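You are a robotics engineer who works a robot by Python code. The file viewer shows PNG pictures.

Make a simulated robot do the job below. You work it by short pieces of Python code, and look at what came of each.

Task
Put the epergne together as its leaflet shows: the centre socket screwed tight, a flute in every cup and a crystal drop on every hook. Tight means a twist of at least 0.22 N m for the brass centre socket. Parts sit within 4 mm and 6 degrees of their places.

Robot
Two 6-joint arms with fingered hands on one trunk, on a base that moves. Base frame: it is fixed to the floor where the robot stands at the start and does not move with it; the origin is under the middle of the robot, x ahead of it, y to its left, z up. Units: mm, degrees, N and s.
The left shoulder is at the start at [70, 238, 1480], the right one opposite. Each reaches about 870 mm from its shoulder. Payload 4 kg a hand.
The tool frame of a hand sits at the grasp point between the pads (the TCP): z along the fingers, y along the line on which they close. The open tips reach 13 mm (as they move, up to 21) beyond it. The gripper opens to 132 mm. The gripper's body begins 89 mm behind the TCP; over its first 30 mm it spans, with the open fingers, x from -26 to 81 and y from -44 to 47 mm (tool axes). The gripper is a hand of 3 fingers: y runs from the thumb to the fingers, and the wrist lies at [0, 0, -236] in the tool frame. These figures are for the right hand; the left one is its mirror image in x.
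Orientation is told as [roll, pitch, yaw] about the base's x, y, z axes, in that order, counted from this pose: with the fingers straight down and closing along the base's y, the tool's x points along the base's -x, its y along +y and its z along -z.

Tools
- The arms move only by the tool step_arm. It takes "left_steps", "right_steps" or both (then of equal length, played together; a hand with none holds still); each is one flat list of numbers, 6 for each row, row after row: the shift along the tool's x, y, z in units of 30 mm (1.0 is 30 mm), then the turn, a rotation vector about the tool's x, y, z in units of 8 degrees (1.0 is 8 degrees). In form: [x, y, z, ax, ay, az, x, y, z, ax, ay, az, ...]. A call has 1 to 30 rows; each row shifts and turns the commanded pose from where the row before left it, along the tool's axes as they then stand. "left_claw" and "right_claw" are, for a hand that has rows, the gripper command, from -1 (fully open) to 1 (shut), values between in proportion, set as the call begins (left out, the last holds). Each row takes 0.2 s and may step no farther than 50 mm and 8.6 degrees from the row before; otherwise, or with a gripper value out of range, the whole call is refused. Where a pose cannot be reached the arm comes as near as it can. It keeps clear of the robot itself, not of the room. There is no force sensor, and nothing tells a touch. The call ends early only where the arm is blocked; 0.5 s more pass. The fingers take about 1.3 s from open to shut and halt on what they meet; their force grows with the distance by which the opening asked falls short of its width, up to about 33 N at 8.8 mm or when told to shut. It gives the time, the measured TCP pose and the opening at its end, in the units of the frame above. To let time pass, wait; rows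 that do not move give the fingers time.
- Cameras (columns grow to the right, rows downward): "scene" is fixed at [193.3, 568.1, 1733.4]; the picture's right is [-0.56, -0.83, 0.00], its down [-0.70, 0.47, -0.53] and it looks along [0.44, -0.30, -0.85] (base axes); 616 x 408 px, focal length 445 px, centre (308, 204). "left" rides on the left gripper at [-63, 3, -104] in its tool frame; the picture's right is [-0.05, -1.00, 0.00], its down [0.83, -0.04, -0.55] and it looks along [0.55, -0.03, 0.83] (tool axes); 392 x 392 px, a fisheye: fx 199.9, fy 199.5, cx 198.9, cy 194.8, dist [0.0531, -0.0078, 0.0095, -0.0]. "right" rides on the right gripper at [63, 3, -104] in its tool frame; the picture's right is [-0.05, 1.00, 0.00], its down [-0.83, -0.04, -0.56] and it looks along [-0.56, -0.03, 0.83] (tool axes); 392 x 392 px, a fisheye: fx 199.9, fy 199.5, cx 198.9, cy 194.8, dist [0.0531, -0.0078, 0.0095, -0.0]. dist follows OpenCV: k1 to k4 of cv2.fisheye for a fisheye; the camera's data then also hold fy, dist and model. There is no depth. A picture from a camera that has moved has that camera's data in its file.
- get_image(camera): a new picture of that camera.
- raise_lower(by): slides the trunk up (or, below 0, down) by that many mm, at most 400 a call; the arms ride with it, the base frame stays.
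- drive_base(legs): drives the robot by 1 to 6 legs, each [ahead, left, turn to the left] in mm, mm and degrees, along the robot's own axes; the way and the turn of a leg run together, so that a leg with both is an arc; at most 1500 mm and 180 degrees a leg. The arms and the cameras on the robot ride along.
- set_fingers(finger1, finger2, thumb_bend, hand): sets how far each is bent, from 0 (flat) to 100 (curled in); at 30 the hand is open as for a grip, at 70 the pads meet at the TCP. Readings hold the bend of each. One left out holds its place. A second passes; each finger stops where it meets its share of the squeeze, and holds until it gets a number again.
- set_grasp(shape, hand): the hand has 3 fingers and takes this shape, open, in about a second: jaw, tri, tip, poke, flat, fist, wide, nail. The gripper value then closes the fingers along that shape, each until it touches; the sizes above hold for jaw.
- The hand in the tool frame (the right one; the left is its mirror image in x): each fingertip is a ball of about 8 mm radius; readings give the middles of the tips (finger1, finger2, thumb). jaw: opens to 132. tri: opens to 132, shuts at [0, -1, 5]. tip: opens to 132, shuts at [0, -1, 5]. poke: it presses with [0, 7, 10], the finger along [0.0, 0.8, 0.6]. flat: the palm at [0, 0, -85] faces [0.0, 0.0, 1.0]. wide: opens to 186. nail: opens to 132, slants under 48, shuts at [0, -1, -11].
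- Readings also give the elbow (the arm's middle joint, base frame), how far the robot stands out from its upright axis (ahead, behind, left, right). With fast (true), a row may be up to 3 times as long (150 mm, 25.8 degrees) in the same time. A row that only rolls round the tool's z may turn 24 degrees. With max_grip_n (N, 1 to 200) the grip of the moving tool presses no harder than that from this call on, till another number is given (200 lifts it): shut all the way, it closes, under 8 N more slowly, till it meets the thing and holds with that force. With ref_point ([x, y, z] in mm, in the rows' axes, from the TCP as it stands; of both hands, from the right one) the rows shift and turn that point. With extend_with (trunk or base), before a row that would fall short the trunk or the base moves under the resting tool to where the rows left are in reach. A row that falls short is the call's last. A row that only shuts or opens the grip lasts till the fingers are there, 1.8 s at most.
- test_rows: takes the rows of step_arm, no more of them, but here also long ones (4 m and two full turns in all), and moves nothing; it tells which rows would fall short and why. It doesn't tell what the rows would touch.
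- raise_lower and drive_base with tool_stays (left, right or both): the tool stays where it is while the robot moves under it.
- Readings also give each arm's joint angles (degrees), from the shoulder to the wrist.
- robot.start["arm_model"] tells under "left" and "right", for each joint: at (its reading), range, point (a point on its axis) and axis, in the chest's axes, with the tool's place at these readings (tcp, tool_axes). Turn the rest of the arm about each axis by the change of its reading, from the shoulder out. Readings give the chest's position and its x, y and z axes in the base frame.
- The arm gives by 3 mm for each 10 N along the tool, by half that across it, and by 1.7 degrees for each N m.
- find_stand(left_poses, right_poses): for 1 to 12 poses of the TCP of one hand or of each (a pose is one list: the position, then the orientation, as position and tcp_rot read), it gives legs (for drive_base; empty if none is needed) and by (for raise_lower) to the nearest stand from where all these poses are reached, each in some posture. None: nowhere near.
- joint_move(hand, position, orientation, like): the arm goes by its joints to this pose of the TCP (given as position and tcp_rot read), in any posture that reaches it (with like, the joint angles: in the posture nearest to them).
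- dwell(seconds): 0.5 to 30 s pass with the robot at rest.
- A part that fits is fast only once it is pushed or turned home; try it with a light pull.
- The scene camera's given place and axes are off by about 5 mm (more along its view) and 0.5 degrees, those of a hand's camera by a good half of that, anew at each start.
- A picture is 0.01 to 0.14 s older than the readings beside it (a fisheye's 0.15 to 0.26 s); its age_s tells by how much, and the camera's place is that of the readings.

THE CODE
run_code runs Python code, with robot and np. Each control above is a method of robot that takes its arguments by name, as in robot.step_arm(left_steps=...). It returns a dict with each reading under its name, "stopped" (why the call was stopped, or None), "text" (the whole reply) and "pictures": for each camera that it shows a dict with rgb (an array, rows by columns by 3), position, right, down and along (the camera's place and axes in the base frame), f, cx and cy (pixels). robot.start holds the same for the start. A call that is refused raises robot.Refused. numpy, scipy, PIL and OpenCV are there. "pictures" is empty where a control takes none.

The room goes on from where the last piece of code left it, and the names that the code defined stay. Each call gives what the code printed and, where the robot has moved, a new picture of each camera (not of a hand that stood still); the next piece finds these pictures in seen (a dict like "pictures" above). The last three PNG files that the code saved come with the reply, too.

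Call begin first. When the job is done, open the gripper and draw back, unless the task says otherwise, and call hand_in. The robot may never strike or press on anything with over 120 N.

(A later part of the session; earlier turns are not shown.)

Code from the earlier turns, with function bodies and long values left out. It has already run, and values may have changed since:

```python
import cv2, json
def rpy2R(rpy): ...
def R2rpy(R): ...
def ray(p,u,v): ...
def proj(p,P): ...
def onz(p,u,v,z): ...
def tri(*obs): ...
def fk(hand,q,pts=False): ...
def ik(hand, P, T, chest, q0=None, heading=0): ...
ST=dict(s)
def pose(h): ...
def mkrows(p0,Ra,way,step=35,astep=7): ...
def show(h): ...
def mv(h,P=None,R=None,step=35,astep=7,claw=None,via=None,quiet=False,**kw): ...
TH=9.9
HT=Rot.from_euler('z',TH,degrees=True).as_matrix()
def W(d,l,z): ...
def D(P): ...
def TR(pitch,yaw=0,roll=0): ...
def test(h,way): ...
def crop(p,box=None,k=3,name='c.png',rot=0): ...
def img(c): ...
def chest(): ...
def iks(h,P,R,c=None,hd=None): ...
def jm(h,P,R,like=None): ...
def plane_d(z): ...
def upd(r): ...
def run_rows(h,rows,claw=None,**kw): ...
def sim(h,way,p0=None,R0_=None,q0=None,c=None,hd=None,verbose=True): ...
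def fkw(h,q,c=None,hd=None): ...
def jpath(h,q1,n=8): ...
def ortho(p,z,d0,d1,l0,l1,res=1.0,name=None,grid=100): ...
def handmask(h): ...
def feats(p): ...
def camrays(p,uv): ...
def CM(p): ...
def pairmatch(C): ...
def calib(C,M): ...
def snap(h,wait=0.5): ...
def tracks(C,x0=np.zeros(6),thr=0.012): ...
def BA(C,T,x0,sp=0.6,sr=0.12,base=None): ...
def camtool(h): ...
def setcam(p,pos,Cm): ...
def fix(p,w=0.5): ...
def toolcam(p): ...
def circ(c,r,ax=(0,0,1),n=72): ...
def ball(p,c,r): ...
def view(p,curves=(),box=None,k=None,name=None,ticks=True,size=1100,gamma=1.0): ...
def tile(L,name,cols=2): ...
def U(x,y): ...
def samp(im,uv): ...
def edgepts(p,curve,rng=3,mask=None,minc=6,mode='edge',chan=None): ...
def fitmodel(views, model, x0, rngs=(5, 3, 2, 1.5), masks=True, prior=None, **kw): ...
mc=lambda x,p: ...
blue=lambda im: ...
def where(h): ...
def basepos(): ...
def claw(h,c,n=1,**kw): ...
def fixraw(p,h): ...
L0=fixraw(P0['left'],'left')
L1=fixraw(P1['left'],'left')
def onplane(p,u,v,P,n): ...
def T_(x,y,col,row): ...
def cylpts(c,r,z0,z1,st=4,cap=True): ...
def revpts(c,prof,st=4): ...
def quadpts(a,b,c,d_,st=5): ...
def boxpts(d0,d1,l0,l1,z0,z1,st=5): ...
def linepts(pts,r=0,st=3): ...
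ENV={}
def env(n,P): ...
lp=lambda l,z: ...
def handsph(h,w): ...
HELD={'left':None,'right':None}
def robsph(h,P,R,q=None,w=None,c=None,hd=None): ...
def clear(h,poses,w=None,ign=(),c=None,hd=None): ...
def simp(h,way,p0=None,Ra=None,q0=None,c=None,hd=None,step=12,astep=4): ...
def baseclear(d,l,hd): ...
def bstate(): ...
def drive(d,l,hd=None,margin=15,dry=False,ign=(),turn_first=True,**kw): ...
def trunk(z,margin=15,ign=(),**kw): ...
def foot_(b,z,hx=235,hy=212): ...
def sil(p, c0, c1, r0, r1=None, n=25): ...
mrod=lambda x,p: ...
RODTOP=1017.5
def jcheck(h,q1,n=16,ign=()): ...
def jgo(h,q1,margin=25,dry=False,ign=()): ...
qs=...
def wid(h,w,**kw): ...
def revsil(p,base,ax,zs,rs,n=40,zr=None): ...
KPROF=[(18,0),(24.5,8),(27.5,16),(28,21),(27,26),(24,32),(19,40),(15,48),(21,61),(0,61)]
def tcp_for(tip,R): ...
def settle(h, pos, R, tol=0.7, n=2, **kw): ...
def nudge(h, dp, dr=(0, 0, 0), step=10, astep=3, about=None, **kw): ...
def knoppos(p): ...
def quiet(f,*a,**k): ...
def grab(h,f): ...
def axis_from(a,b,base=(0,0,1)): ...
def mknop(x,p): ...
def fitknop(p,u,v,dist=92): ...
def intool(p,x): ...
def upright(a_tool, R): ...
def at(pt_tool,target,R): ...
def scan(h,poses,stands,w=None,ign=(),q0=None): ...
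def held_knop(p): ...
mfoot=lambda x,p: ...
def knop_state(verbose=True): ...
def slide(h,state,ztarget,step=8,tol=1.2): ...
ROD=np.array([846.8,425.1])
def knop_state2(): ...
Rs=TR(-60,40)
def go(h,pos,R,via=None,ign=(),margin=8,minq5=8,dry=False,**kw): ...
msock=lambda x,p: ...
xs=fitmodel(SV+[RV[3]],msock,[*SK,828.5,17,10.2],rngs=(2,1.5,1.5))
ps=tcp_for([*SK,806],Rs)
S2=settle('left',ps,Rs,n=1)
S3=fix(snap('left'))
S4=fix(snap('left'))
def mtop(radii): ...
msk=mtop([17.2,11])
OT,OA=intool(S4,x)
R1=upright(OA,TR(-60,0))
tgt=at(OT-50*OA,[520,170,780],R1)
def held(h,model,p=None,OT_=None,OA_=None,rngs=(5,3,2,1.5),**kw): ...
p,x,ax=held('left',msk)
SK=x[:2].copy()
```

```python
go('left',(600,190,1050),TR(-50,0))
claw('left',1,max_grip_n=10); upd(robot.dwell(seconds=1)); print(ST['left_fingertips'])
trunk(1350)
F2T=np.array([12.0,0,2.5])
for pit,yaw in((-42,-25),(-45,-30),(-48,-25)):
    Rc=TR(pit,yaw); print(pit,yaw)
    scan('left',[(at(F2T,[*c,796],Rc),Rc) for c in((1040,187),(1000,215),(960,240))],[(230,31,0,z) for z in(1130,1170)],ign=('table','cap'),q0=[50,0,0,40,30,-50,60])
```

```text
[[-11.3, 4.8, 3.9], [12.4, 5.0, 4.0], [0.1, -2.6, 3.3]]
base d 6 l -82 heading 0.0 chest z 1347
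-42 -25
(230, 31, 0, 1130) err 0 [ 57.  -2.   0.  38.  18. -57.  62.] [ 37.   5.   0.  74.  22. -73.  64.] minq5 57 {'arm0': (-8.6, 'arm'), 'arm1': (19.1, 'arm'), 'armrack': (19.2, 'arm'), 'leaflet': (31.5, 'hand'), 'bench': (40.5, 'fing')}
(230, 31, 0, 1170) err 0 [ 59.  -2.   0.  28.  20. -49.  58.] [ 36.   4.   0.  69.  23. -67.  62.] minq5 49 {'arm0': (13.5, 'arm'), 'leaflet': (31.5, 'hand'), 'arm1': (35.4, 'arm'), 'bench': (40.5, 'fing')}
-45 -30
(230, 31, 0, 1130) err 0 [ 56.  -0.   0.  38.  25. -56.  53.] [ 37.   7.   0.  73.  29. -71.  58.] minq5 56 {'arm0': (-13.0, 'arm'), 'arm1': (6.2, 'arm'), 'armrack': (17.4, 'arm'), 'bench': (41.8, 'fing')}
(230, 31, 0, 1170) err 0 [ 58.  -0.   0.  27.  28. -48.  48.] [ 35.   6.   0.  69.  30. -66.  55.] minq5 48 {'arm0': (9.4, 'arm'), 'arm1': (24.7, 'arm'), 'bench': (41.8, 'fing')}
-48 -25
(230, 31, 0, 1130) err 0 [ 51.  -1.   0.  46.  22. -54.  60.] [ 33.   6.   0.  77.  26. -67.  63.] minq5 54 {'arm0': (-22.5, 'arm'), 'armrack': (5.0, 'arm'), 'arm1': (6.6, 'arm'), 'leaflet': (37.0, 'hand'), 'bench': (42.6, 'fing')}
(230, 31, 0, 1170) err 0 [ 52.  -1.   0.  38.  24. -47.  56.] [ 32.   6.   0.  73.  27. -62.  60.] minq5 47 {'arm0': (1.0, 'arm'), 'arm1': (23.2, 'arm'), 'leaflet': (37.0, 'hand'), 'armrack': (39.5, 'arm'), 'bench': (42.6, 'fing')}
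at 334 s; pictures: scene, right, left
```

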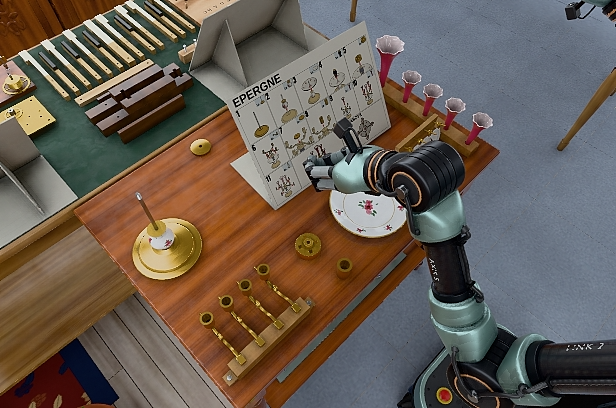

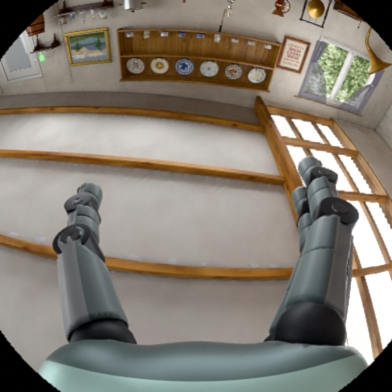

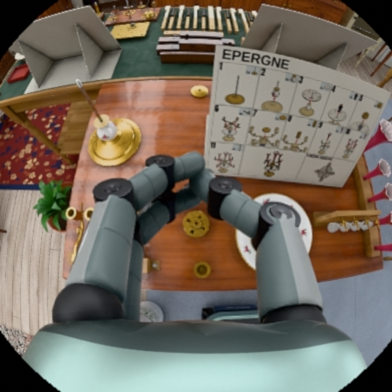

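```python
wid('left',40); upd(robot.dwell(seconds=0.5)); print(ST['left_fingertips'])
F2T=np.array([12.0,ST['left_width']/2+7.7,5])
go('left',(640,200,1120),TR(-50,-10))
drive(230,31,0)
Rc=TR(-45,-30); pc_=at(F2T,[1040,186.7,796.6],Rc)
go('left',pc_+[-10,25,300],Rc,via=[((950,270,1120),TR(-48,-20))],margin=15)
trunk(1170)
go('left',pc_+[0,0,25],Rc,margin=10,step=15)
C1=fix(snap('left'))
mcap=lambda x,p:[circ(W(x[0],x[1],787.5),27.4,n=90),circ(W(x[0],x[1],790),4.5,n=24)]
def fingermask(p,extra=2,balls=()):
    m=np.full((392,392),255,np.uint8); pc=toolcam(p); S=handsph(p['h'],p.get('w',ST[p['h']+'_width']))[:45]
    S=np.vstack([np.linspace(S[i],S[i+1],3) for i in range(44) if i%15!=14])
    for s_ in S: cv2.fillPoly(m,[proj(pc,ball(pc,s_[:3],s_[3]+extra)).astype(np.int32)],0)
    for c,r in balls: cv2.fillPoly(m,[proj(p,ball(p,c,r)).astype(np.int32)],0)
    m[315 if p['h']=='left' else 335:]=0; c=np.zeros_like(m);cv2.circle(c,(197,195),215,255,-1); return m&c
C1['mask']=fingermask(C1); gold=lambda im:im[...,1]-0.6*im[...,0]
xc=fitmodel([C1],mcap,[1040,186.7],rngs=(4,2,1.5))
view(C1,mcap(xc,0)+[ball(C1,C1['P']+C1['R']@F2T,8)],(100,130,240,270),size=800,name='a.png');
```

```text
[[-11.6, 28.4, 5.2], [13.4, 28.1, 5.2], [0.6, -29.2, 3.3]]
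base d 232 l 30 heading 0.0 chest z 1346
base d 231 l 30 heading 0.0 chest z 1172
fit [1040.56  187.86] sd [0.09 0.09] n 60 med 0.10
at 346 s; pictures: scene, right, left, a.png
```

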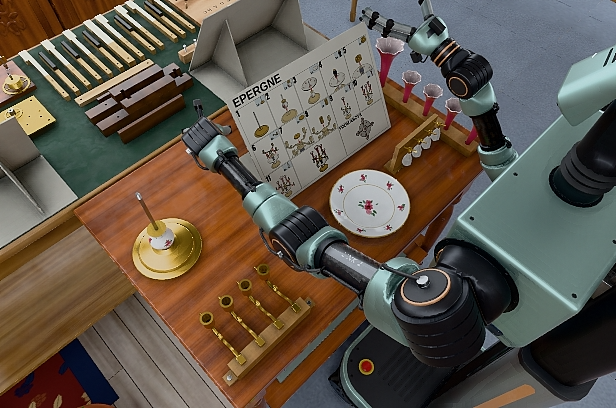

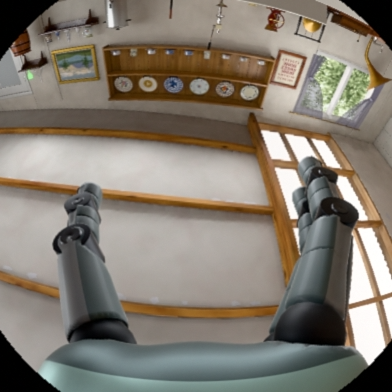

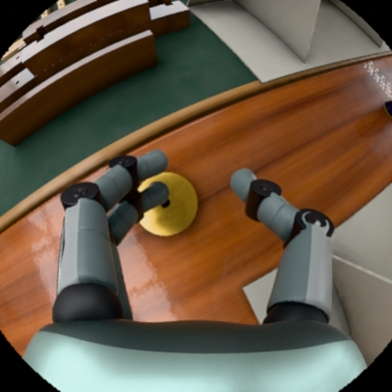

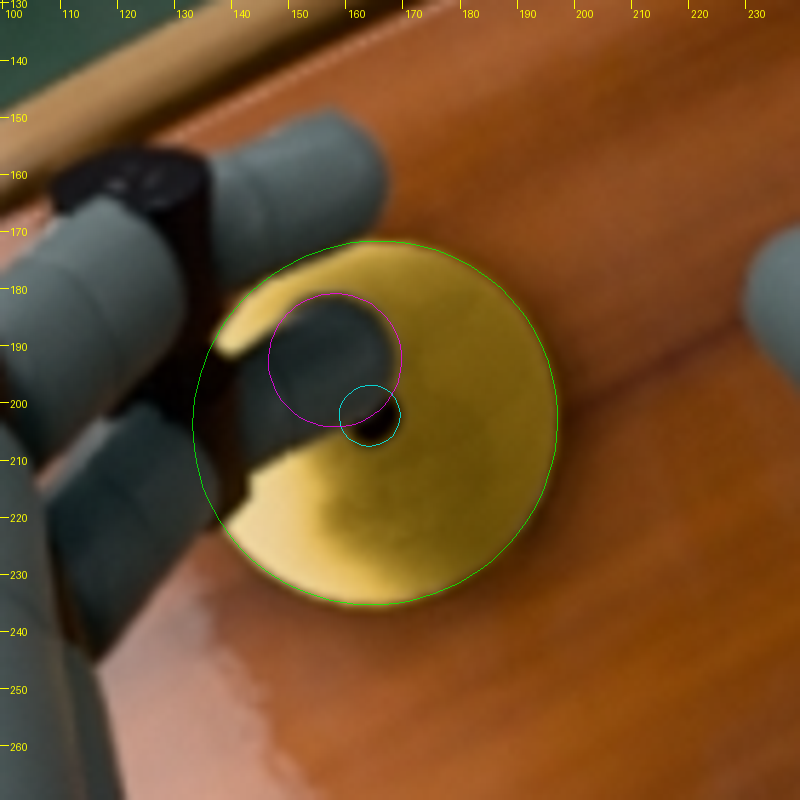

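```python
def tipnow(p): return D(p['P']+p['R']@F2T)
nudge('left',np.r_[xc,800]-tipnow(C1),step=8); p=fix(snap('left')); print(tipnow(p),ST['left_fingertips'])
nudge('left',np.r_[xc,795]-tipnow(p),step=2); p=fix(snap('left')); print(tipnow(p),ST['left_fingertips'])
nudge('left',(-16,12,0),step=4); p=fix(snap('left')); print(tipnow(p),ST['left_fingertips'])
def capfit(p,c):
    p['mask']=fingermask(p); return fitmodel([p],lambda x,p:mcap(x,p)[:1],c,rngs=(8,4,2,1.5),chan=gold)
xc=capfit(p,tipnow(p)[:2])
view(p,mcap(xc,0)+[ball(p,p['P']+p['R']@F2T,7.3)],(100,130,240,270),size=600,name='a.png');
```

```text
[1040.15  187.48  799.52] [[-11.6, 28.4, 5.2], [13.4, 28.1, 5.2], [0.6, -29.2, 3.3]]
[1040.28  188.43  798.38] [[-11.6, 28.4, 5.2], [11.8, 27.5, 5.1], [0.6, -29.2, 3.3]]
[1024.54  200.51  798.36] [[-11.6, 28.4, 5.2], [12.6, 28.4, 5.9], [0.6, -29.2, 3.3]]
fit [1029.21  201.56] sd [0.1  0.09] n 43 med 0.09
at 351 s; pictures: scene, left, a.png
```

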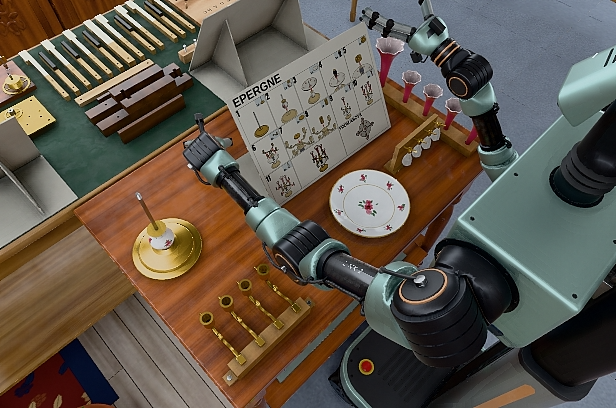

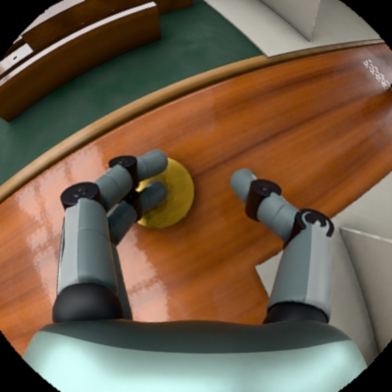

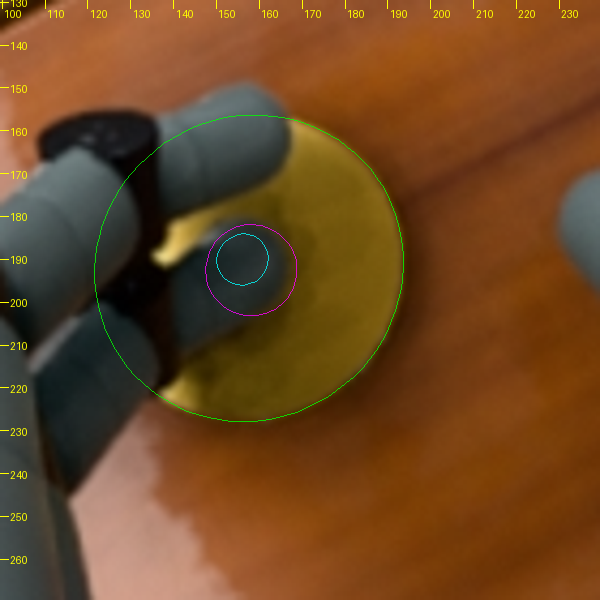

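```python
del ENV['cap']
nudge('left',(0,0,1.2)); nudge('left',(-38,27,0),step=5); p=fix(snap('left')); print(tipnow(p)); xc=capfit(p,tipnow(p)[:2]+[4,1])
nudge('left',(0,0,15),step=5)
trunk(1300,tool_stays='left')
def press_cap(xc):
    p=fix(snap('left')); xc=capfit(p,xc)
    nudge('left',np.r_[xc-[1,0],802]-tipnow(p),step=5); p=fix(snap('left')); print(tipnow(p))
    nudge('left',(0,0,796.3-tipnow(p)[2]),step=2); p=fix(snap('left')); print(tipnow(p))
where('left'); press_cap(xc)
t=tipnow(fix(snap('left')))
go('left',D(pose('left')[0])+np.r_[np.array([830,262])-t[:2],0],pose('left')[1],via=[(D(pose('left')[0])+np.r_[np.array([940,255])-t[:2],0],pose('left')[1])],dry=True)
```

```text
[985.94 228.02 799.3 ]
fit [993.34 228.37] sd [0.12 0.1 ] n 39 med 0.08
base d 231 l 30 heading 0.0 chest z 1299
left dlz [976.9 201.2 824.3] rpy [ -0.1 -44.9 -29.8] w 39.9 q [38.2, 1.6, 0.0, 44.0, 32.0, -46.0, 44.4]
fit [992.48 228.43] sd [0.11 0.1 ] n 44 med 0.11
[991.74 229.07 802.56]
[991.63 229.46 798.73]
err 0.0 minq5 43 dq 6 qend [  5.   8.   0.  89.  33. -56.  53.] clear {'table': (10.5, 'fing', 5), 'leaflet': (22.6, 'fing', 1)}
at 362 s; pictures: scene, right, left
```

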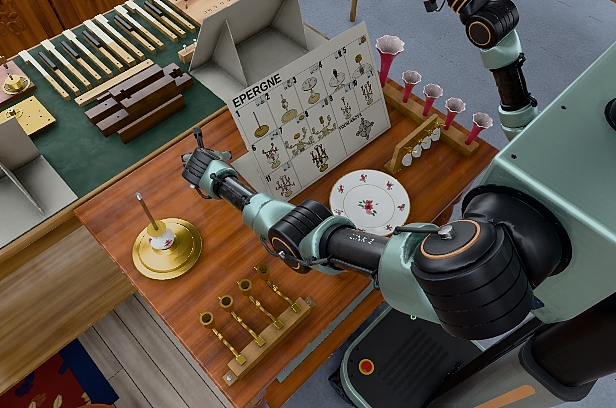

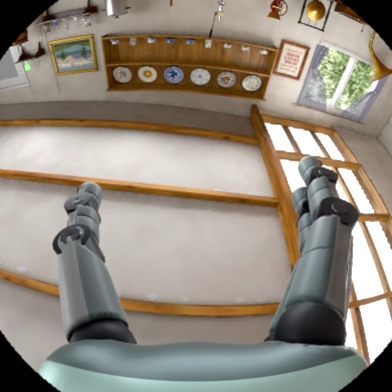

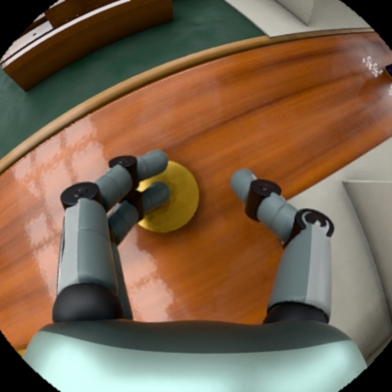

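```python
for c in((945,255),(880,265),(810,265),(750,262),(705,255)):
    t=tipnow(fix(snap('left'))); P_,R_=pose('left')
    go('left',D(P_)+np.r_[np.array(c)-t[:2],0],R_,step=6,margin=6)
    p=fix(snap('left')); t=tipnow(p); xc=capfit(p,t[:2]+[4,0]); print(t,xc-t[:2])
    if np.linalg.norm(xc-t[:2])>13: break
nudge('left',(0,0,60),step=8)
p=fix(snap('left')); CAP=capfit(p,xc); env('cap',cylpts(CAP,27.5,780,790))
```

```text
fit [950.24 253.84] sd [0.1  0.09] n 40 med 0.09
[946.1  254.45 797.86] [ 4.13 -0.61]
fit [886.04 266.01] sd [0.1 0.1] n 40 med 0.10
[879.51 265.87 798.9 ] [6.53 0.14]
fit [816.87 265.31] sd [0.11 0.1 ] n 38 med 0.09
[809.35 264.57 798.81] [7.52 0.74]
fit [756.64 263.18] sd [0.1 0.1] n 41 med 0.07
[749.62 262.57 799.28] [7.02 0.62]
fit [712.39 255.07] sd [0.12 0.1 ] n 40 med 0.13
[705.18 254.51 798.97] [7.21 0.56]
fit [711.88 255.24] sd [0.11 0.11] n 59 med 0.09
at 382 s; pictures: scene, left
```

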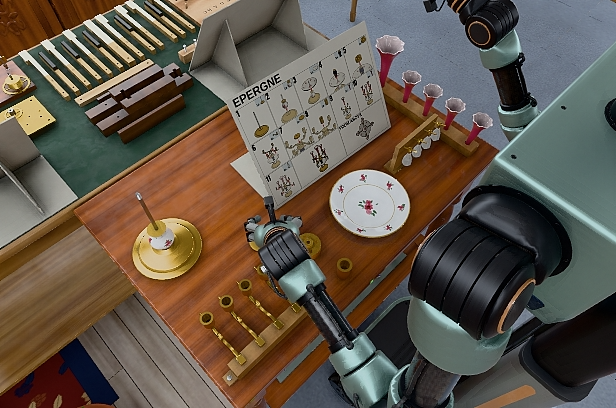

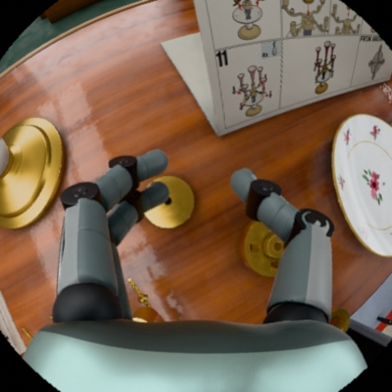

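```python
tile([ortho(L1,0,-1800,600,-1600,1000,3.2,None,200),ortho(L0,0,-1800,600,-1600,1000,3.2,None,200)],'a.png')
def rimpose(h,c,az,theta,rr=88,hh=23.5,thumb_down=True):
    # c: dish base centre (d,l,z); az: azimuth of the grip point seen from the centre (deg, table axes)
    u=np.array([np.cos(np.radians(az)),np.sin(np.radians(az)),0]); t=np.radians(theta)
    z=-u*np.cos(t)-np.array([0,0,1])*np.sin(t); y=-u*np.sin(t)+np.array([0,0,1])*np.cos(t)
    if not thumb_down: y=-y
    R=HT@np.stack([np.cross(y,z),y,z],1); tip=np.array(c,float)+u*rr+[0,0,hh]
    return tip-z*4.5,R
DC=np.array([601.2,-5.5,780])
for half in(65,):
  for h,sg in(('left',-1),('right',1)):
    print(h)
    P_,R_=rimpose(h,DC,180+sg*half,40)
    c=W(-60,-5,1200); print(iks(h,W(*P_),R_,c,TH))
    scan(h,[(P_,R_)],[(d_,-5,0,z) for d_ in(-120,-40) for z in(1150,1250)],w=14,ign=('dish',),q0=[30,0,0,70,-sg*50,-60,sg*50])
    scan(h,[rimpose(h,[*ROD,z],210+sg*half,40) for z in(1025,950,880)],[(175,45,30,z) for z in(1250,1350)],w=14,ign=('dish',),q0=[30,0,0,70,-sg*50,-60,sg*50])
print(baseclear(175,45,30),baseclear(170,50,28),baseclear(180,60,25))
```

```text
left
[array([  25.13,    1.26,    0.  ,   76.51, -133.74,   79.48,  115.22]), array([ 25.11,   1.26,   0.  ,  76.53,  46.26, -79.48, -64.77])]
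(-120, -5, 0, 1150) err 0 [ 38.   1.   0.  65.  46. -80. -64.] [ 38.   1.   0.  65.  46. -80. -64.] minq5 80 {'socket': (-7.3, 'fing'), 'table': (3.0, 'fing')}
(-120, -5, 0, 1250) err 0 [ 39.   1.   0.  45.  50. -68. -78.] [ 39.   1.   0.  45.  50. -68. -78.] minq5 68 {'socket': (-7.3, 'fing'), 'table': (3.0, 'fing')}
(-40, -5, 0, 1150) err 0 [ 23.   2.   0.  89.  46. -87. -57.] [ 23.   2.   0.  89.  46. -87. -57.] minq5 87 {'socket': (-7.3, 'fing'), 'table': (3.0, 'fing')}
(-40, -5, 0, 1250) err 0 [ 20.   1.   0.  75.  47. -75. -70.] [ 20.   1.   0.  75.  47. -75. -70.] minq5 75 {'socket': (-7.3, 'fing'), 'table': (3.0, 'fing')}
(175, 45, 30, 1250) err 0 [ 57.   0.   0.  57.  44. -88. -56.] [ 51.   0.   0.  41.  47. -73. -72.] minq5 73 {}
(175, 45, 30, 1350) err 12 [ 52.   0.   0.  49.  45. -78. -66.] [ 58.  -0.   0.  11.  55. -55. -92.] minq5 55 {}
right
[array([  25.1 ,    1.24,    0.  ,   76.59, -133.82,   79.51,  115.24]), array([ 25.11,   1.24,   0.  ,  76.56,  46.18, -79.5 , -64.76])]
(-120, -5, 0, 1150) err 0 [ 38.   1.   0.  65.  46. -80. -64.] [ 38.   1.   0.  65.  46. -80. -64.] minq5 80 {'table': (2.9, 'fing'), 'drop3': (31.5, 'fing'), 'drop2': (39.6, 'hand')}
(-120, -5, 0, 1250) err 0 [ 39.   1.   0.  45.  50. -68. -78.] [ 39.   1.   0.  45.  50. -68. -78.] minq5 68 {'table': (2.9, 'fing'), 'drop3': (31.5, 'fing'), 'drop2': (39.6, 'hand')}
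(-40, -5, 0, 1150) err 0 [ 23.   1.   0.  89.  46. -87. -57.] [ 23.   1.   0.  89.  46. -87. -57.] minq5 87 {'table': (2.9, 'fing'), 'drop3': (31.5, 'fing'), 'drop2': (39.6, 'hand')}
(-40, -5, 0, 1250) err 0 [ 20.   1.   0.  75.  47. -75. -70.] [ 20.   1.   0.  75.  47. -75. -70.] minq5 75 {'table': (2.9, 'fing'), 'drop3': (31.5, 'fing'), 'drop2': (39.6, 'hand')}
(175, 45, 30, 1250) err 0 [ 57.   2.   0.  57.  45. -89. -57.] [ 52.   2.   0.  41.  48. -74. -72.] minq5 74 {'leaflet': (-27.1, 'hand')}
(175, 45, 30, 1350) err 12 [ 52.   2.   0.  48.  46. -79. -66.] [ 58.   1.   0.  11.  55. -56. -92.] minq5 56 {'leaflet': (-27.1, 'hand')}
2.485987331271221 9.985488219651108 4.4407076029095585
at 382 s; pictures: a.png
```

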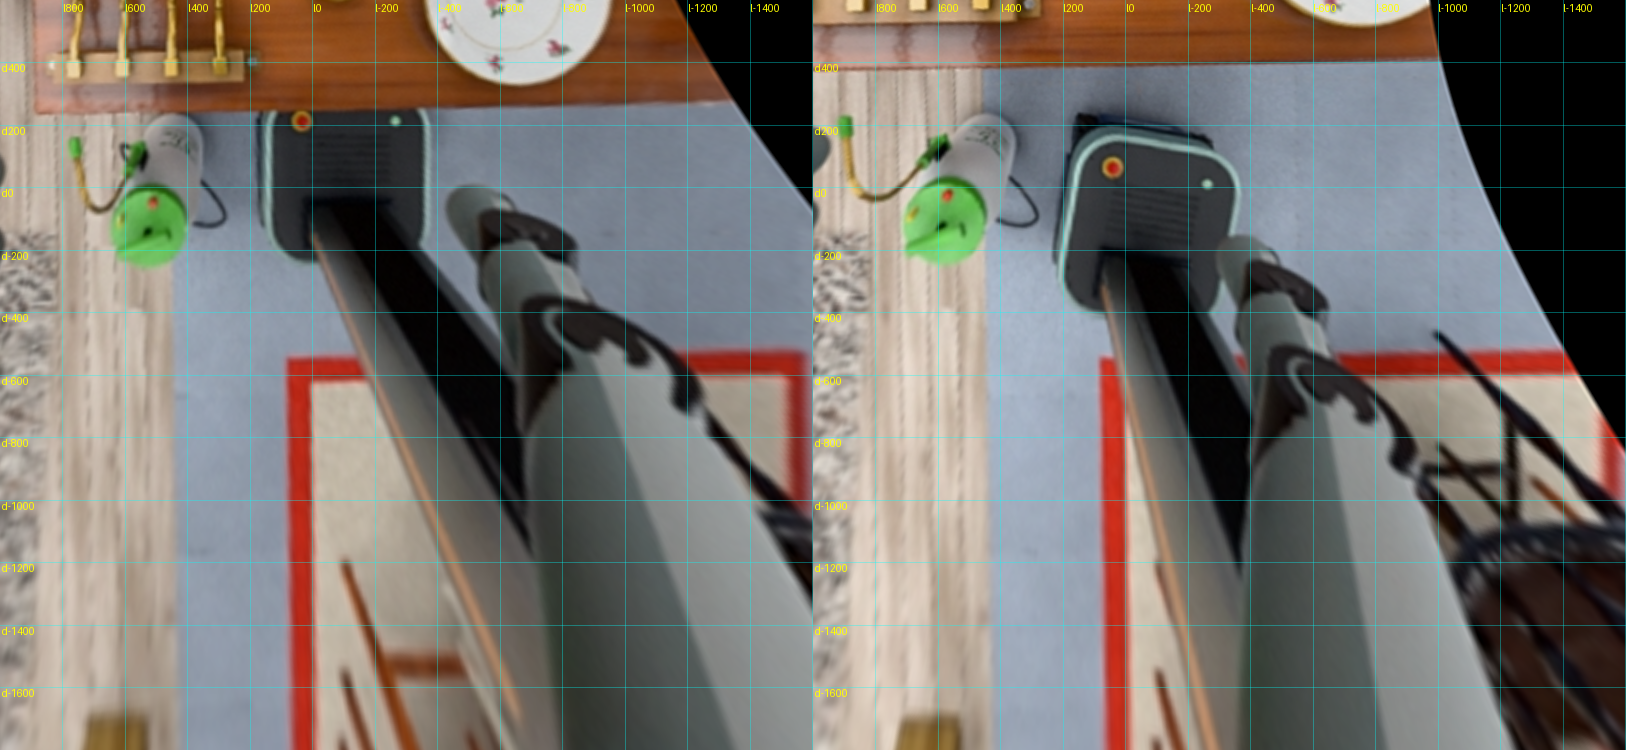

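```python
for stand in((185,62,20),(178,60,24),(195,60,16)):
  print('stand',stand,baseclear(*stand))
  for h,az,sg in(('left',128,-1),('left',122,-1),('right',248,1),('right',254,1)):
    print(h,az,end=' ')
    scan(h,[rimpose(h,[*ROD,z],az,40) for z in(1025,950,880)],[(*stand,1270)],w=14,ign=('dish',),q0=[30,0,0,70,46,-60,-60])
for h,az in(('left',128),('right',250)):
    print(h,clear(h,[(W(*rimpose(h,DC,az,40,rr,23.5+(rr-88)*.5)[0]),rimpose(h,DC,az,40)[1],None) for rr in(88,100,115)],w=14,ign=('dish',)))
```

```text
stand (185, 62, 20) 8.674909486191433
left 128 (185, 62, 20, 1270) err 3 [ 61.  14.   0.  45.  57. -95. -73.] [ 65.  12.   0.  11.  57. -76. -97.] minq5 76 {}
left 122 (185, 62, 20, 1270) err 20 [ 78.  13.   0.  11.  53. -90. -91.] [  65.   12.    0.   11.   56.  -77. -100.] minq5 77 {}
right 248 (185, 62, 20, 1270) err 0 [ 39. -22.   0.  82.  12. -83. -37.] [ 31. -19.   0.  69.  18. -64. -46.] minq5 64 {}
right 254 (185, 62, 20, 1270) err 0 [ 43. -18.   0.  77.  20. -84. -41.] [ 35. -16.   0.  63.  25. -66. -52.] minq5 66 {}
stand (178, 60, 24) 8.169618532653043
left 128 (178, 60, 24, 1270) err 17 [ 71.   8.   0.  26.  52. -90. -80.] [ 65.   7.   0.  11.  54. -73. -96.] minq5 73 {}
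left 122 (178, 60, 24, 1270) err 35 [ 79.   8.   0.  11.  51. -87. -90.] [ 66.   7.   0.  11.  53. -74. -99.] minq5 74 {}
right 248 (178, 60, 24, 1270) err 0 [ 39. -17.   0.  85.  15. -84. -34.] [ 30. -14.   0.  73.  20. -64. -44.] minq5 64 {}
right 254 (178, 60, 24, 1270) err 0 [ 42. -13.   0.  80.  23. -85. -39.] [ 34. -11.   0.  67.  27. -66. -50.] minq5 66 {}
stand (195, 60, 16) 7.69940209911952
left 128 (195, 60, 16, 1270) err 0 [ 53.  21.   0.  56.  63. -96. -68.] [ 50.  18.   0.  37.  62. -83. -87.] minq5 83 {}
left 122 (195, 60, 16, 1270) err 7 [ 62.  20.   0.  40.  60. -98. -79.] [  64.   18.    0.   11.   58.  -81. -102.] minq5 81 {}
right 248 (195, 60, 16, 1270) err 22 [ 43. -23.   0.  74.  19. -82. -40.] [ 32. -23.   0.  64.  17. -63. -49.] minq5 63 {}
right 254 (195, 60, 16, 1270) err 4 [ 44. -23.   0.  72.  19. -83. -43.] [ 36. -21.   0.  59.  22. -64. -54.] minq5 64 {}
left {'table': (3.1, 'fing', 0), 'socket': (13.2, 'hand', 0)}
right {'table': (3.0, 'fing', 0), 'drop3': (19.6, 'fing', 0), 'drop2': (24.1, 'hand', 0), 'drop1': (28.2, 'hand', 0), 'flute0': (34.0, 'hand', 2), 'droprack': (45.5, 'fing', 0), 'drop0': (46.2, 'hand', 2)}
at 382 s; pictures: none, as the robot has not moved
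```

```python
wid('left',90)
Rg=TR(-62,20); pg=tcp_for([*ROD,819.5+22],Rg)
go('left',pg-D(Rg[:,2])*70,Rg,via=[((720,300,930),TR(-55,0))],margin=10)
go('left',pg,Rg,step=12,margin=3)
p=settle('left',pg,Rg,n=1); x=fitmodel([p],lambda x,p:mknop(x,p)[:1],[*ROD,880,0,0],rngs=(4,2,1.5))
wid('left',64); grab('left',20)
nudge('left',(-39,-14,0),step=3)
p=fix(snap('left')); x=fitmodel([p],lambda x,p:mknop(x,p)[:1],[*(ROD+[-38,-14]),880,0,0],rngs=(6,4,2,1.5))
```

```text
fit [846.97 425.16 879.71   0.31   0.26] sd [0.17 0.08 0.19 0.32 0.3 ] n 84 med 0.10
width 45.1 [59.0, 57.0, 55.0] [[-11.9, 27.4, 5.3], [12.2, 28.7, 5.7], [0.0, -32.7, 4.5]]
fit [821.46 416.75 867.11  15.26   6.42] sd [0.29 0.13 0.36 1.16 0.87] n 65 med 0.24
at 395 s; pictures: scene, left
```

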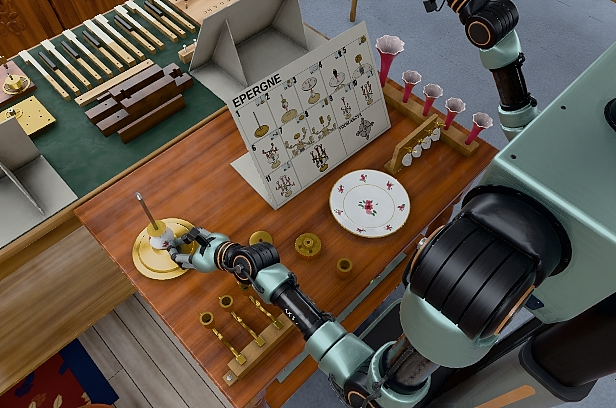

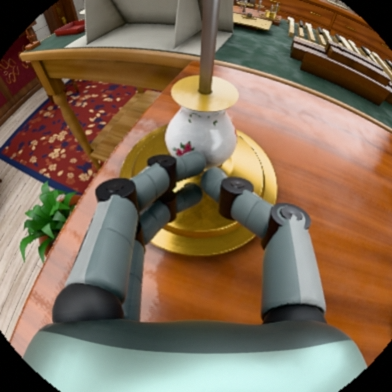

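```python
wid('left',100)
p=fix(snap('left')); x=fitmodel([p],lambda x,p:mknop(x,p)[:1],[*ROD,880,0,0],rngs=(6,4,2,1.5))
p['mask']=fingermask(p,balls=[(W(*ROD,841),31),(W(*ROD,878),24)]); f=fitmodel([p],mfoot,ROD,rngs=(4,2,1.5),chan=gold)
view(p,mknop(x,0)+mfoot(f,0),(100,50,310,280),size=800,name='a.png');
```

```text
fit [846.94 424.86 880.78  -0.2   -0.16] sd [0.36 0.13 0.24 0.27 0.27] n 86 med 0.07
fit [847.96 424.8 ] sd [0.12 0.14] n 65 med 0.18
at 397 s; pictures: scene, left, a.png
```

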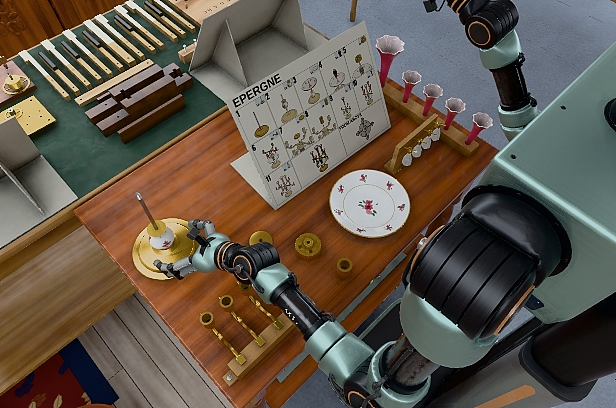

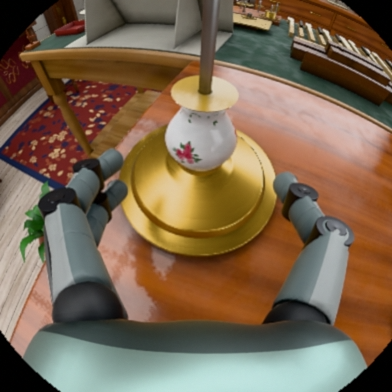

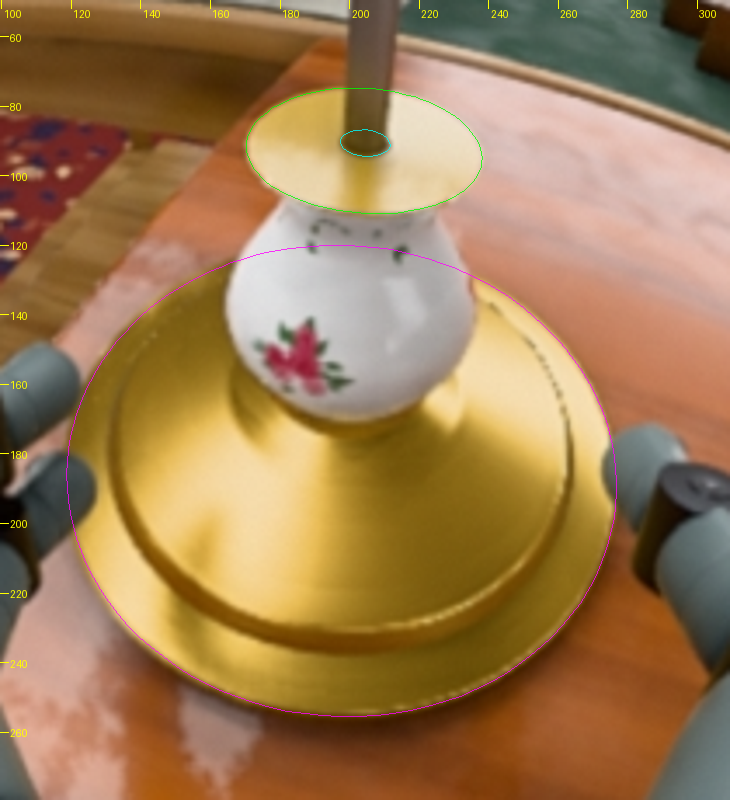

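```python
Rg=TR(-65,22); pg=np.array([*ROD,843.])+D(Rg[:,2])*22
go('left',pg,Rg,step=12,margin=3)
wid('left',70); grab('left',25)
p0=fix(snap('left')); cmd=np.zeros(3)
def footpos(p,c):
    p['mask']=fingermask(p,balls=[(W(*c,841),31),(W(*c,878),24)]); return quiet(fitmodel,[p],mfoot,c,rngs=(4,2,1.5),chan=gold)
f=ROD.copy()
for i in range(6):
    dp=np.array([-2.35,-0.85,0]); nudge('left',dp); cmd+=dp; p=fix(snap('left')); f=footpos(p,f)
    give=D(p['P']-p0['P'])-cmd; print('cmd',cmd,'give',give,'foot',f,'w',ST['left_width'])
    if np.linalg.norm(give[:2])>7: break
```

```text
width 26.1 [68.0, 65.0, 60.0] [[-12.4, 12.2, 3.2], [11.6, 17.0, 5.1], [-0.4, -21.3, 2.9]]
numpy/_core/fromnumeric.py:3860: RuntimeWarning: Mean of empty slice.
  return _methods._mean(a, axis=axis, dtype=dtype,
numpy/_core/_methods.py:144: RuntimeWarning: invalid value encountered in scalar divide
  ret = ret.dtype.type(ret / rcount)
cmd [-2.35 -0.85  0.  ] give [2.13 0.75 0.09] foot [846.8 425.1] w 24.9
cmd [-4.7 -1.7  0. ] give [ 0.88  0.2  -0.78] foot [846.8 425.1] w 24.7
cmd [-7.05 -2.55  0.  ] give [1.46 0.38 0.43] foot [846.8 425.1] w 24.7
cmd [-9.4 -3.4  0. ] give [1.25 1.23 0.77] foot [846.8 425.1] w 24.7
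cmd [-11.75  -4.25   0.  ] give [0.04 0.99 0.23] foot [846.8 425.1] w 24.0
cmd [-14.1  -5.1   0. ] give [2.15 1.67 0.38] foot [846.8 425.1] w 23.3
at 410 s; pictures: scene, left
```

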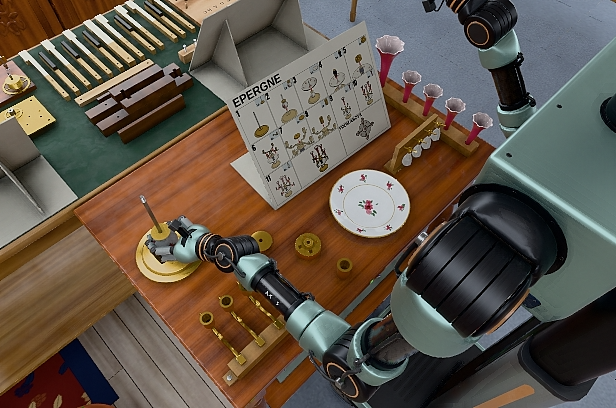

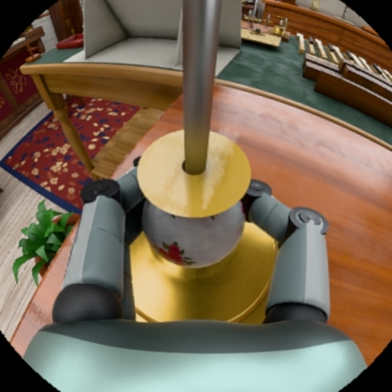

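```python
nudge('left',(-26,-9,0),step=3)
wid('left',50,max_grip_n=8); wid('left',100)
for k in('foot','knop','rod'): ENV.pop(k)
P_,R_=pose('left'); go('left',D(P_-R_[:,2]*70),R_,step=12,margin=5)
p=fix(snap('left')); x=fitmodel([p],lambda x,p:mknop(x,p)[:1],[809,411,880,0,0],rngs=(8,4,2,1.5))
f=footpos(p,x[:2]); print(f)
ROD=(f+x[:2])/2
def envfoot():
    env('rod',cylpts(ROD,4,820,RODTOP));env('foot',revpts([*ROD,780],[(81,0),(81,6),(68,7),(66,13),(26,30),(22,40),(4,40)]));env('knop',revpts([*ROD,819.5],KPROF))
envfoot()
view(p,mknop(x,0)+mfoot(f,0),(100,50,310,280),size=700,name='a.png');
for stand in((185,55,20),(175,55,24),(170,45,28)):
  print('stand',stand,baseclear(*stand))
  for h,az,sg in(('left',128,-1),('left',122,-1),('right',252,1),('right',258,1)):
    print(h,az,end=' ')
    scan(h,[rimpose(h,[*ROD,z],az,40) for z in(1025,950,880)],[(*stand,1280)],w=14,ign=('dish',),q0=[30,0,0,70,46,-60,-60])
```

```text
fit [807.19 414.2  879.53  -0.03   0.22] sd [0.4  0.19 0.33 0.34 0.32] n 86 med 0.07
[809.01 414.88]
stand (185, 55, 20) 8.681471106484109
left 128 (185, 55, 20, 1280) err 0 [ 51.  17.   0.  61.  61. -98. -67.] [ 46.  15.   0.  42.  60. -84. -86.] minq5 84 {}
left 122 (185, 55, 20, 1280) err 2 [  58.   16.    0.   47.   60. -100.  -77.] [  63.   14.    0.   11.   57.  -82. -103.] minq5 82 {}
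right 252 (185, 55, 20, 1280) err 5 [ 35. -23.   0.  87.  15. -87. -41.] [ 26. -20.   0.  75.  19. -67. -51.] minq5 67 {}
right 258 (185, 55, 20, 1280) err 0 [ 38. -20.   0.  83.  21. -88. -44.] [ 30. -17.   0.  69.  26. -70. -56.] minq5 70 {}
stand (175, 55, 24) 11.120874831055456
left 128 (175, 55, 24, 1280) err 0 [ 57.  10.   0.  50.  56. -96. -72.] [ 59.   9.   0.  21.  56. -79. -94.] minq5 79 {}
left 122 (175, 55, 24, 1280) err 16 [ 68.  10.   0.  30.  54. -96. -84.] [  65.    9.    0.   11.   54.  -78. -102.] minq5 78 {}
right 252 (175, 55, 24, 1280) err 0 [ 34. -18.   0.  91.  17. -87. -38.] [ 25. -15.   0.  78.  22. -68. -48.] minq5 68 {}
right 258 (175, 55, 24, 1280) err 0 [ 38. -14.   0.  85.  25. -88. -42.] [ 29. -12.   0.  72.  29. -70. -53.] minq5 70 {}
stand (170, 45, 28) 10.07206522419535
left 128 (170, 45, 28, 1280) err 14 [ 66.   6.   0.  33.  52. -92. -79.] [ 65.   5.   0.  11.  53. -74. -98.] minq5 74 {}
left 122 (170, 45, 28, 1280) err 32 [ 78.   5.   0.  11.  51. -88. -92.] [  65.    5.    0.   11.   52.  -75. -101.] minq5 75 {}
right 252 (170, 45, 28, 1280) err 0 [ 34. -13.   0.  93.  19. -87. -34.] [ 24. -11.   0.  80.  24. -67. -45.] minq5 67 {}
right 258 (170, 45, 28, 1280) err 0 [ 37.  -9.   0.  88.  27. -88. -39.] [ 28.  -7.   0.  75.  31. -69. -51.] minq5 69 {}
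at 417 s; pictures: scene, left, a.png
```

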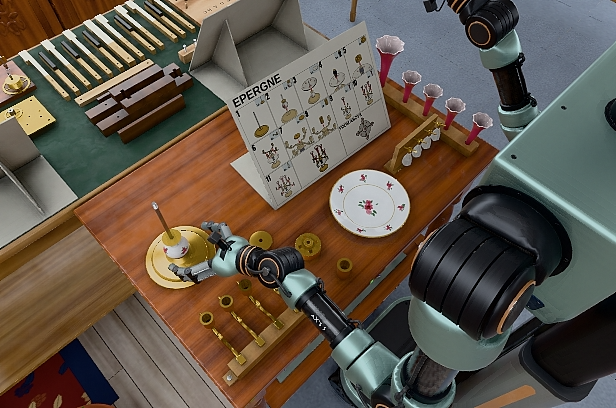

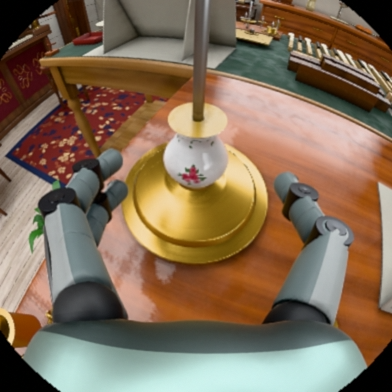

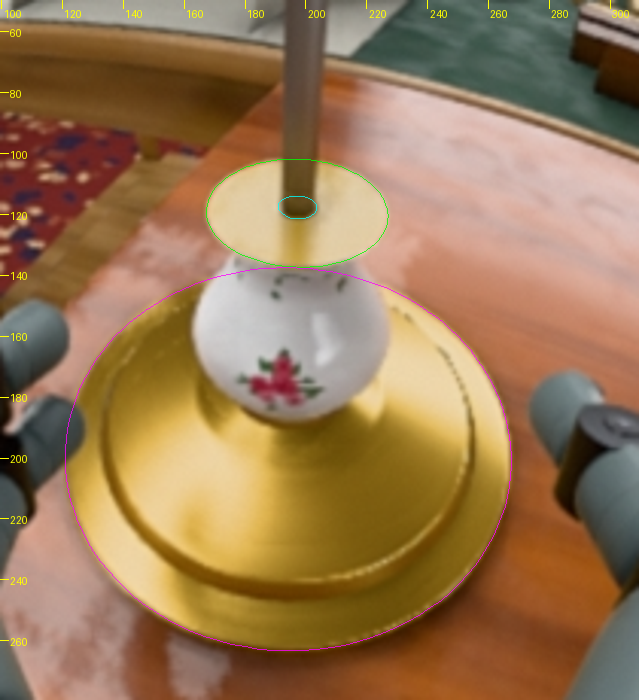

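```python
go('left',(690,360,1080),TR(-55,5),via=[((715,375,960),TR(-60,15))],margin=10)
drive(100,-100,0)
drive(-66,-297,18,turn_first=False)
trunk(1150,tool_stays='left')
Rv=TR(-78,45); pv=(470,-110,845)
qs=[q for q in iks('right',W(*pv)+[0,0,100],Rv) if q[5]<0]; print(qs)
scan('right',[(pv,Rv)],[(-66,-297,18,1150)],w=30,q0=list(qs[0]))
```

```text
Traceback (most recent call last):
  File "code77", line 2, in <module>
    go('left',(690,360,1080),TR(-55,5),via=[((715,375,960),TR(-60,15))],margin=10)
    ~~^^^^^^^^^^^^^^^^^^^^^^^^^^^^^^^^^^^^^^^^^^^^^^^^^^^^^^^^^^^^^^^^^^^^^^^^^^^^
  File "code62", line 14, in go
    if E.max()>2 or np.abs(Q[:,5]).min()<minq5 or dq>35 or bad: raise RuntimeError('plan bad: '+msg+' min %s max %s'%(Q.min(0),Q.max(0)))
                                                                ^^^^^^^^^^^^^^^^^^^^^^^^^^^^^^^^^^^^^^^^^^^^^^^^^^^^^^^^^^^^^^^^^^^^^^^^^
RuntimeError: plan bad: err 25.1 minq5 37 dq 15 qend [-20.  90.   0. 144.  20. -59. 171.] clear {} | left hand would fall short: row 4, 5 (row 4: joint 3 at its end (1 is at the shoulder); short by 10.0 mm and 1.0 degrees; the last pose is in reach with the trunk moved by 100.0 mm; with extend_with the robot looks for a place from which the rows are in reach) min [-24.44  11.01   0.   108.71 -28.24 -66.34 126.97] max [-15.27  89.95   0.   144.    20.31 -37.42 172.  ]
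at 417 s; pictures: scene
```

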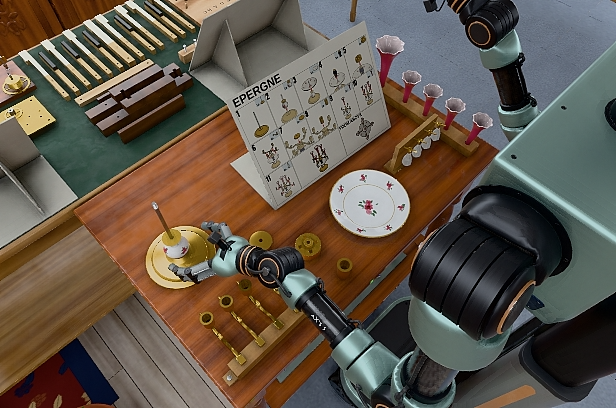

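```python
go('left',(725,375,930),TR(-60,18),margin=10)
trunk(1480)
drive(100,-100,0)
drive(-66,-297,18,turn_first=False)
where('left')
go('left',D(pose('left')[0])+[60,0,0],pose('left')[1])
trunk(1250,tool_stays='left')
Rv=TR(-78,45); pv=(470,-110,845)
qs=[q for q in iks('right',W(*pv),Rv,W(-63,-296,1150),TH+18) if q[5]<0]; print(qs)
scan('right',[(pv,Rv)],[(-66,-297,18,1150)],w=30,q0=list(qs[0]))
```

```text
base d 231 l 30 heading 0.0 chest z 1480
base d 97 l -104 heading 0.2 chest z 1480
base d -68 l -293 heading 17.8 chest z 1480
left dlz [ 299.8  184.7 1112.5] rpy [ -0.3 -60.1  35.9] w 99.6 q [-20.9, 15.6, 0.0, 126.2, -15.7, -51.2, 125.0]
base d -68 l -293 heading 17.8 chest z 1253
[]
Traceback (most recent call last):
  File "code78", line 11, in <module>
    scan('right',[(pv,Rv)],[(-66,-297,18,1150)],w=30,q0=list(qs[0]))
                                                             ~~^^^
IndexError: list index out of range
at 431 s; pictures: scene, right, left
```

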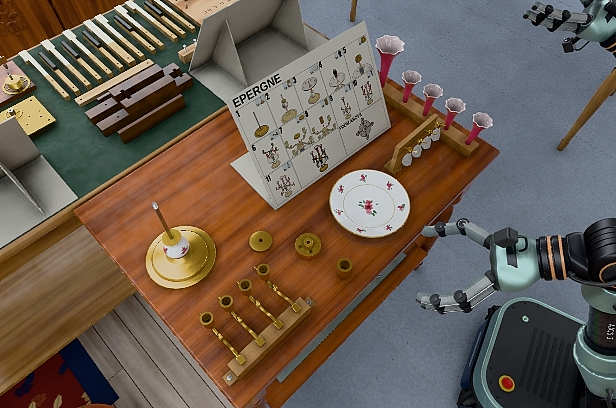

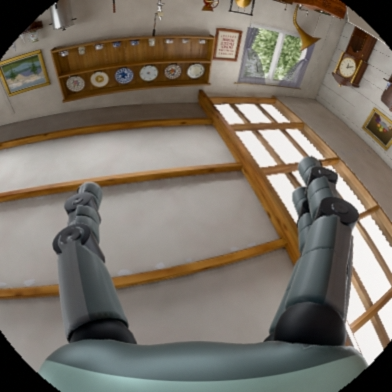

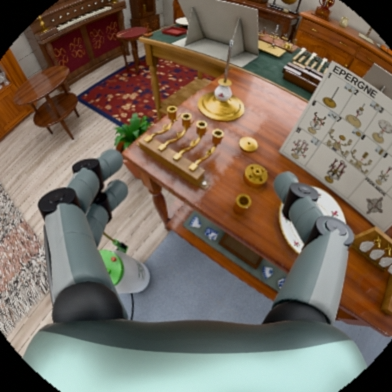

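```python
wid('left',30)
Pv,Rv=rimpose('left',DC,150,15,rr=205,hh=0)
print(Pv)
scan('left',[(Pv+[0,0,200],Rv),(Pv,Rv)],[(-68,-293,17.8,z) for z in(1150,1250)],w=30,q0=[10,10,0,90,60,-50,-60])
go('left',Pv+[0,0,200],Rv,via=[((430,160,1050),TR(-60,-20))],margin=15)
trunk(1180,tool_stays='left')
go('left',Pv,Rv,margin=12,step=20)
U1=fix(snap('left'))
view(U1,[circ(W(601.2,-5.5,z),r) for r,z in((99,811),(63,793),(99,780))],None,size=1300,name='a.png');
```

```text
[419.9   99.17 781.16]
(-68, -293, 17.8, 1150) err 0 [ 11.  42.   0. 111.  88. -51. -38.] [  3.  26.   0.  88.  95. -51. -76.] minq5 51 {'table': (27.5, 'fing')}
(-68, -293, 17.8, 1250) err 0 [  4.  34.   0. 102.  90. -50. -56.] [  7.  19.   0.  66. 102. -54. -98.] minq5 50 {'table': (27.5, 'fing')}
base d -68 l -293 heading 17.8 chest z 1179
at 443 s; pictures: scene, right, left, a.png
```

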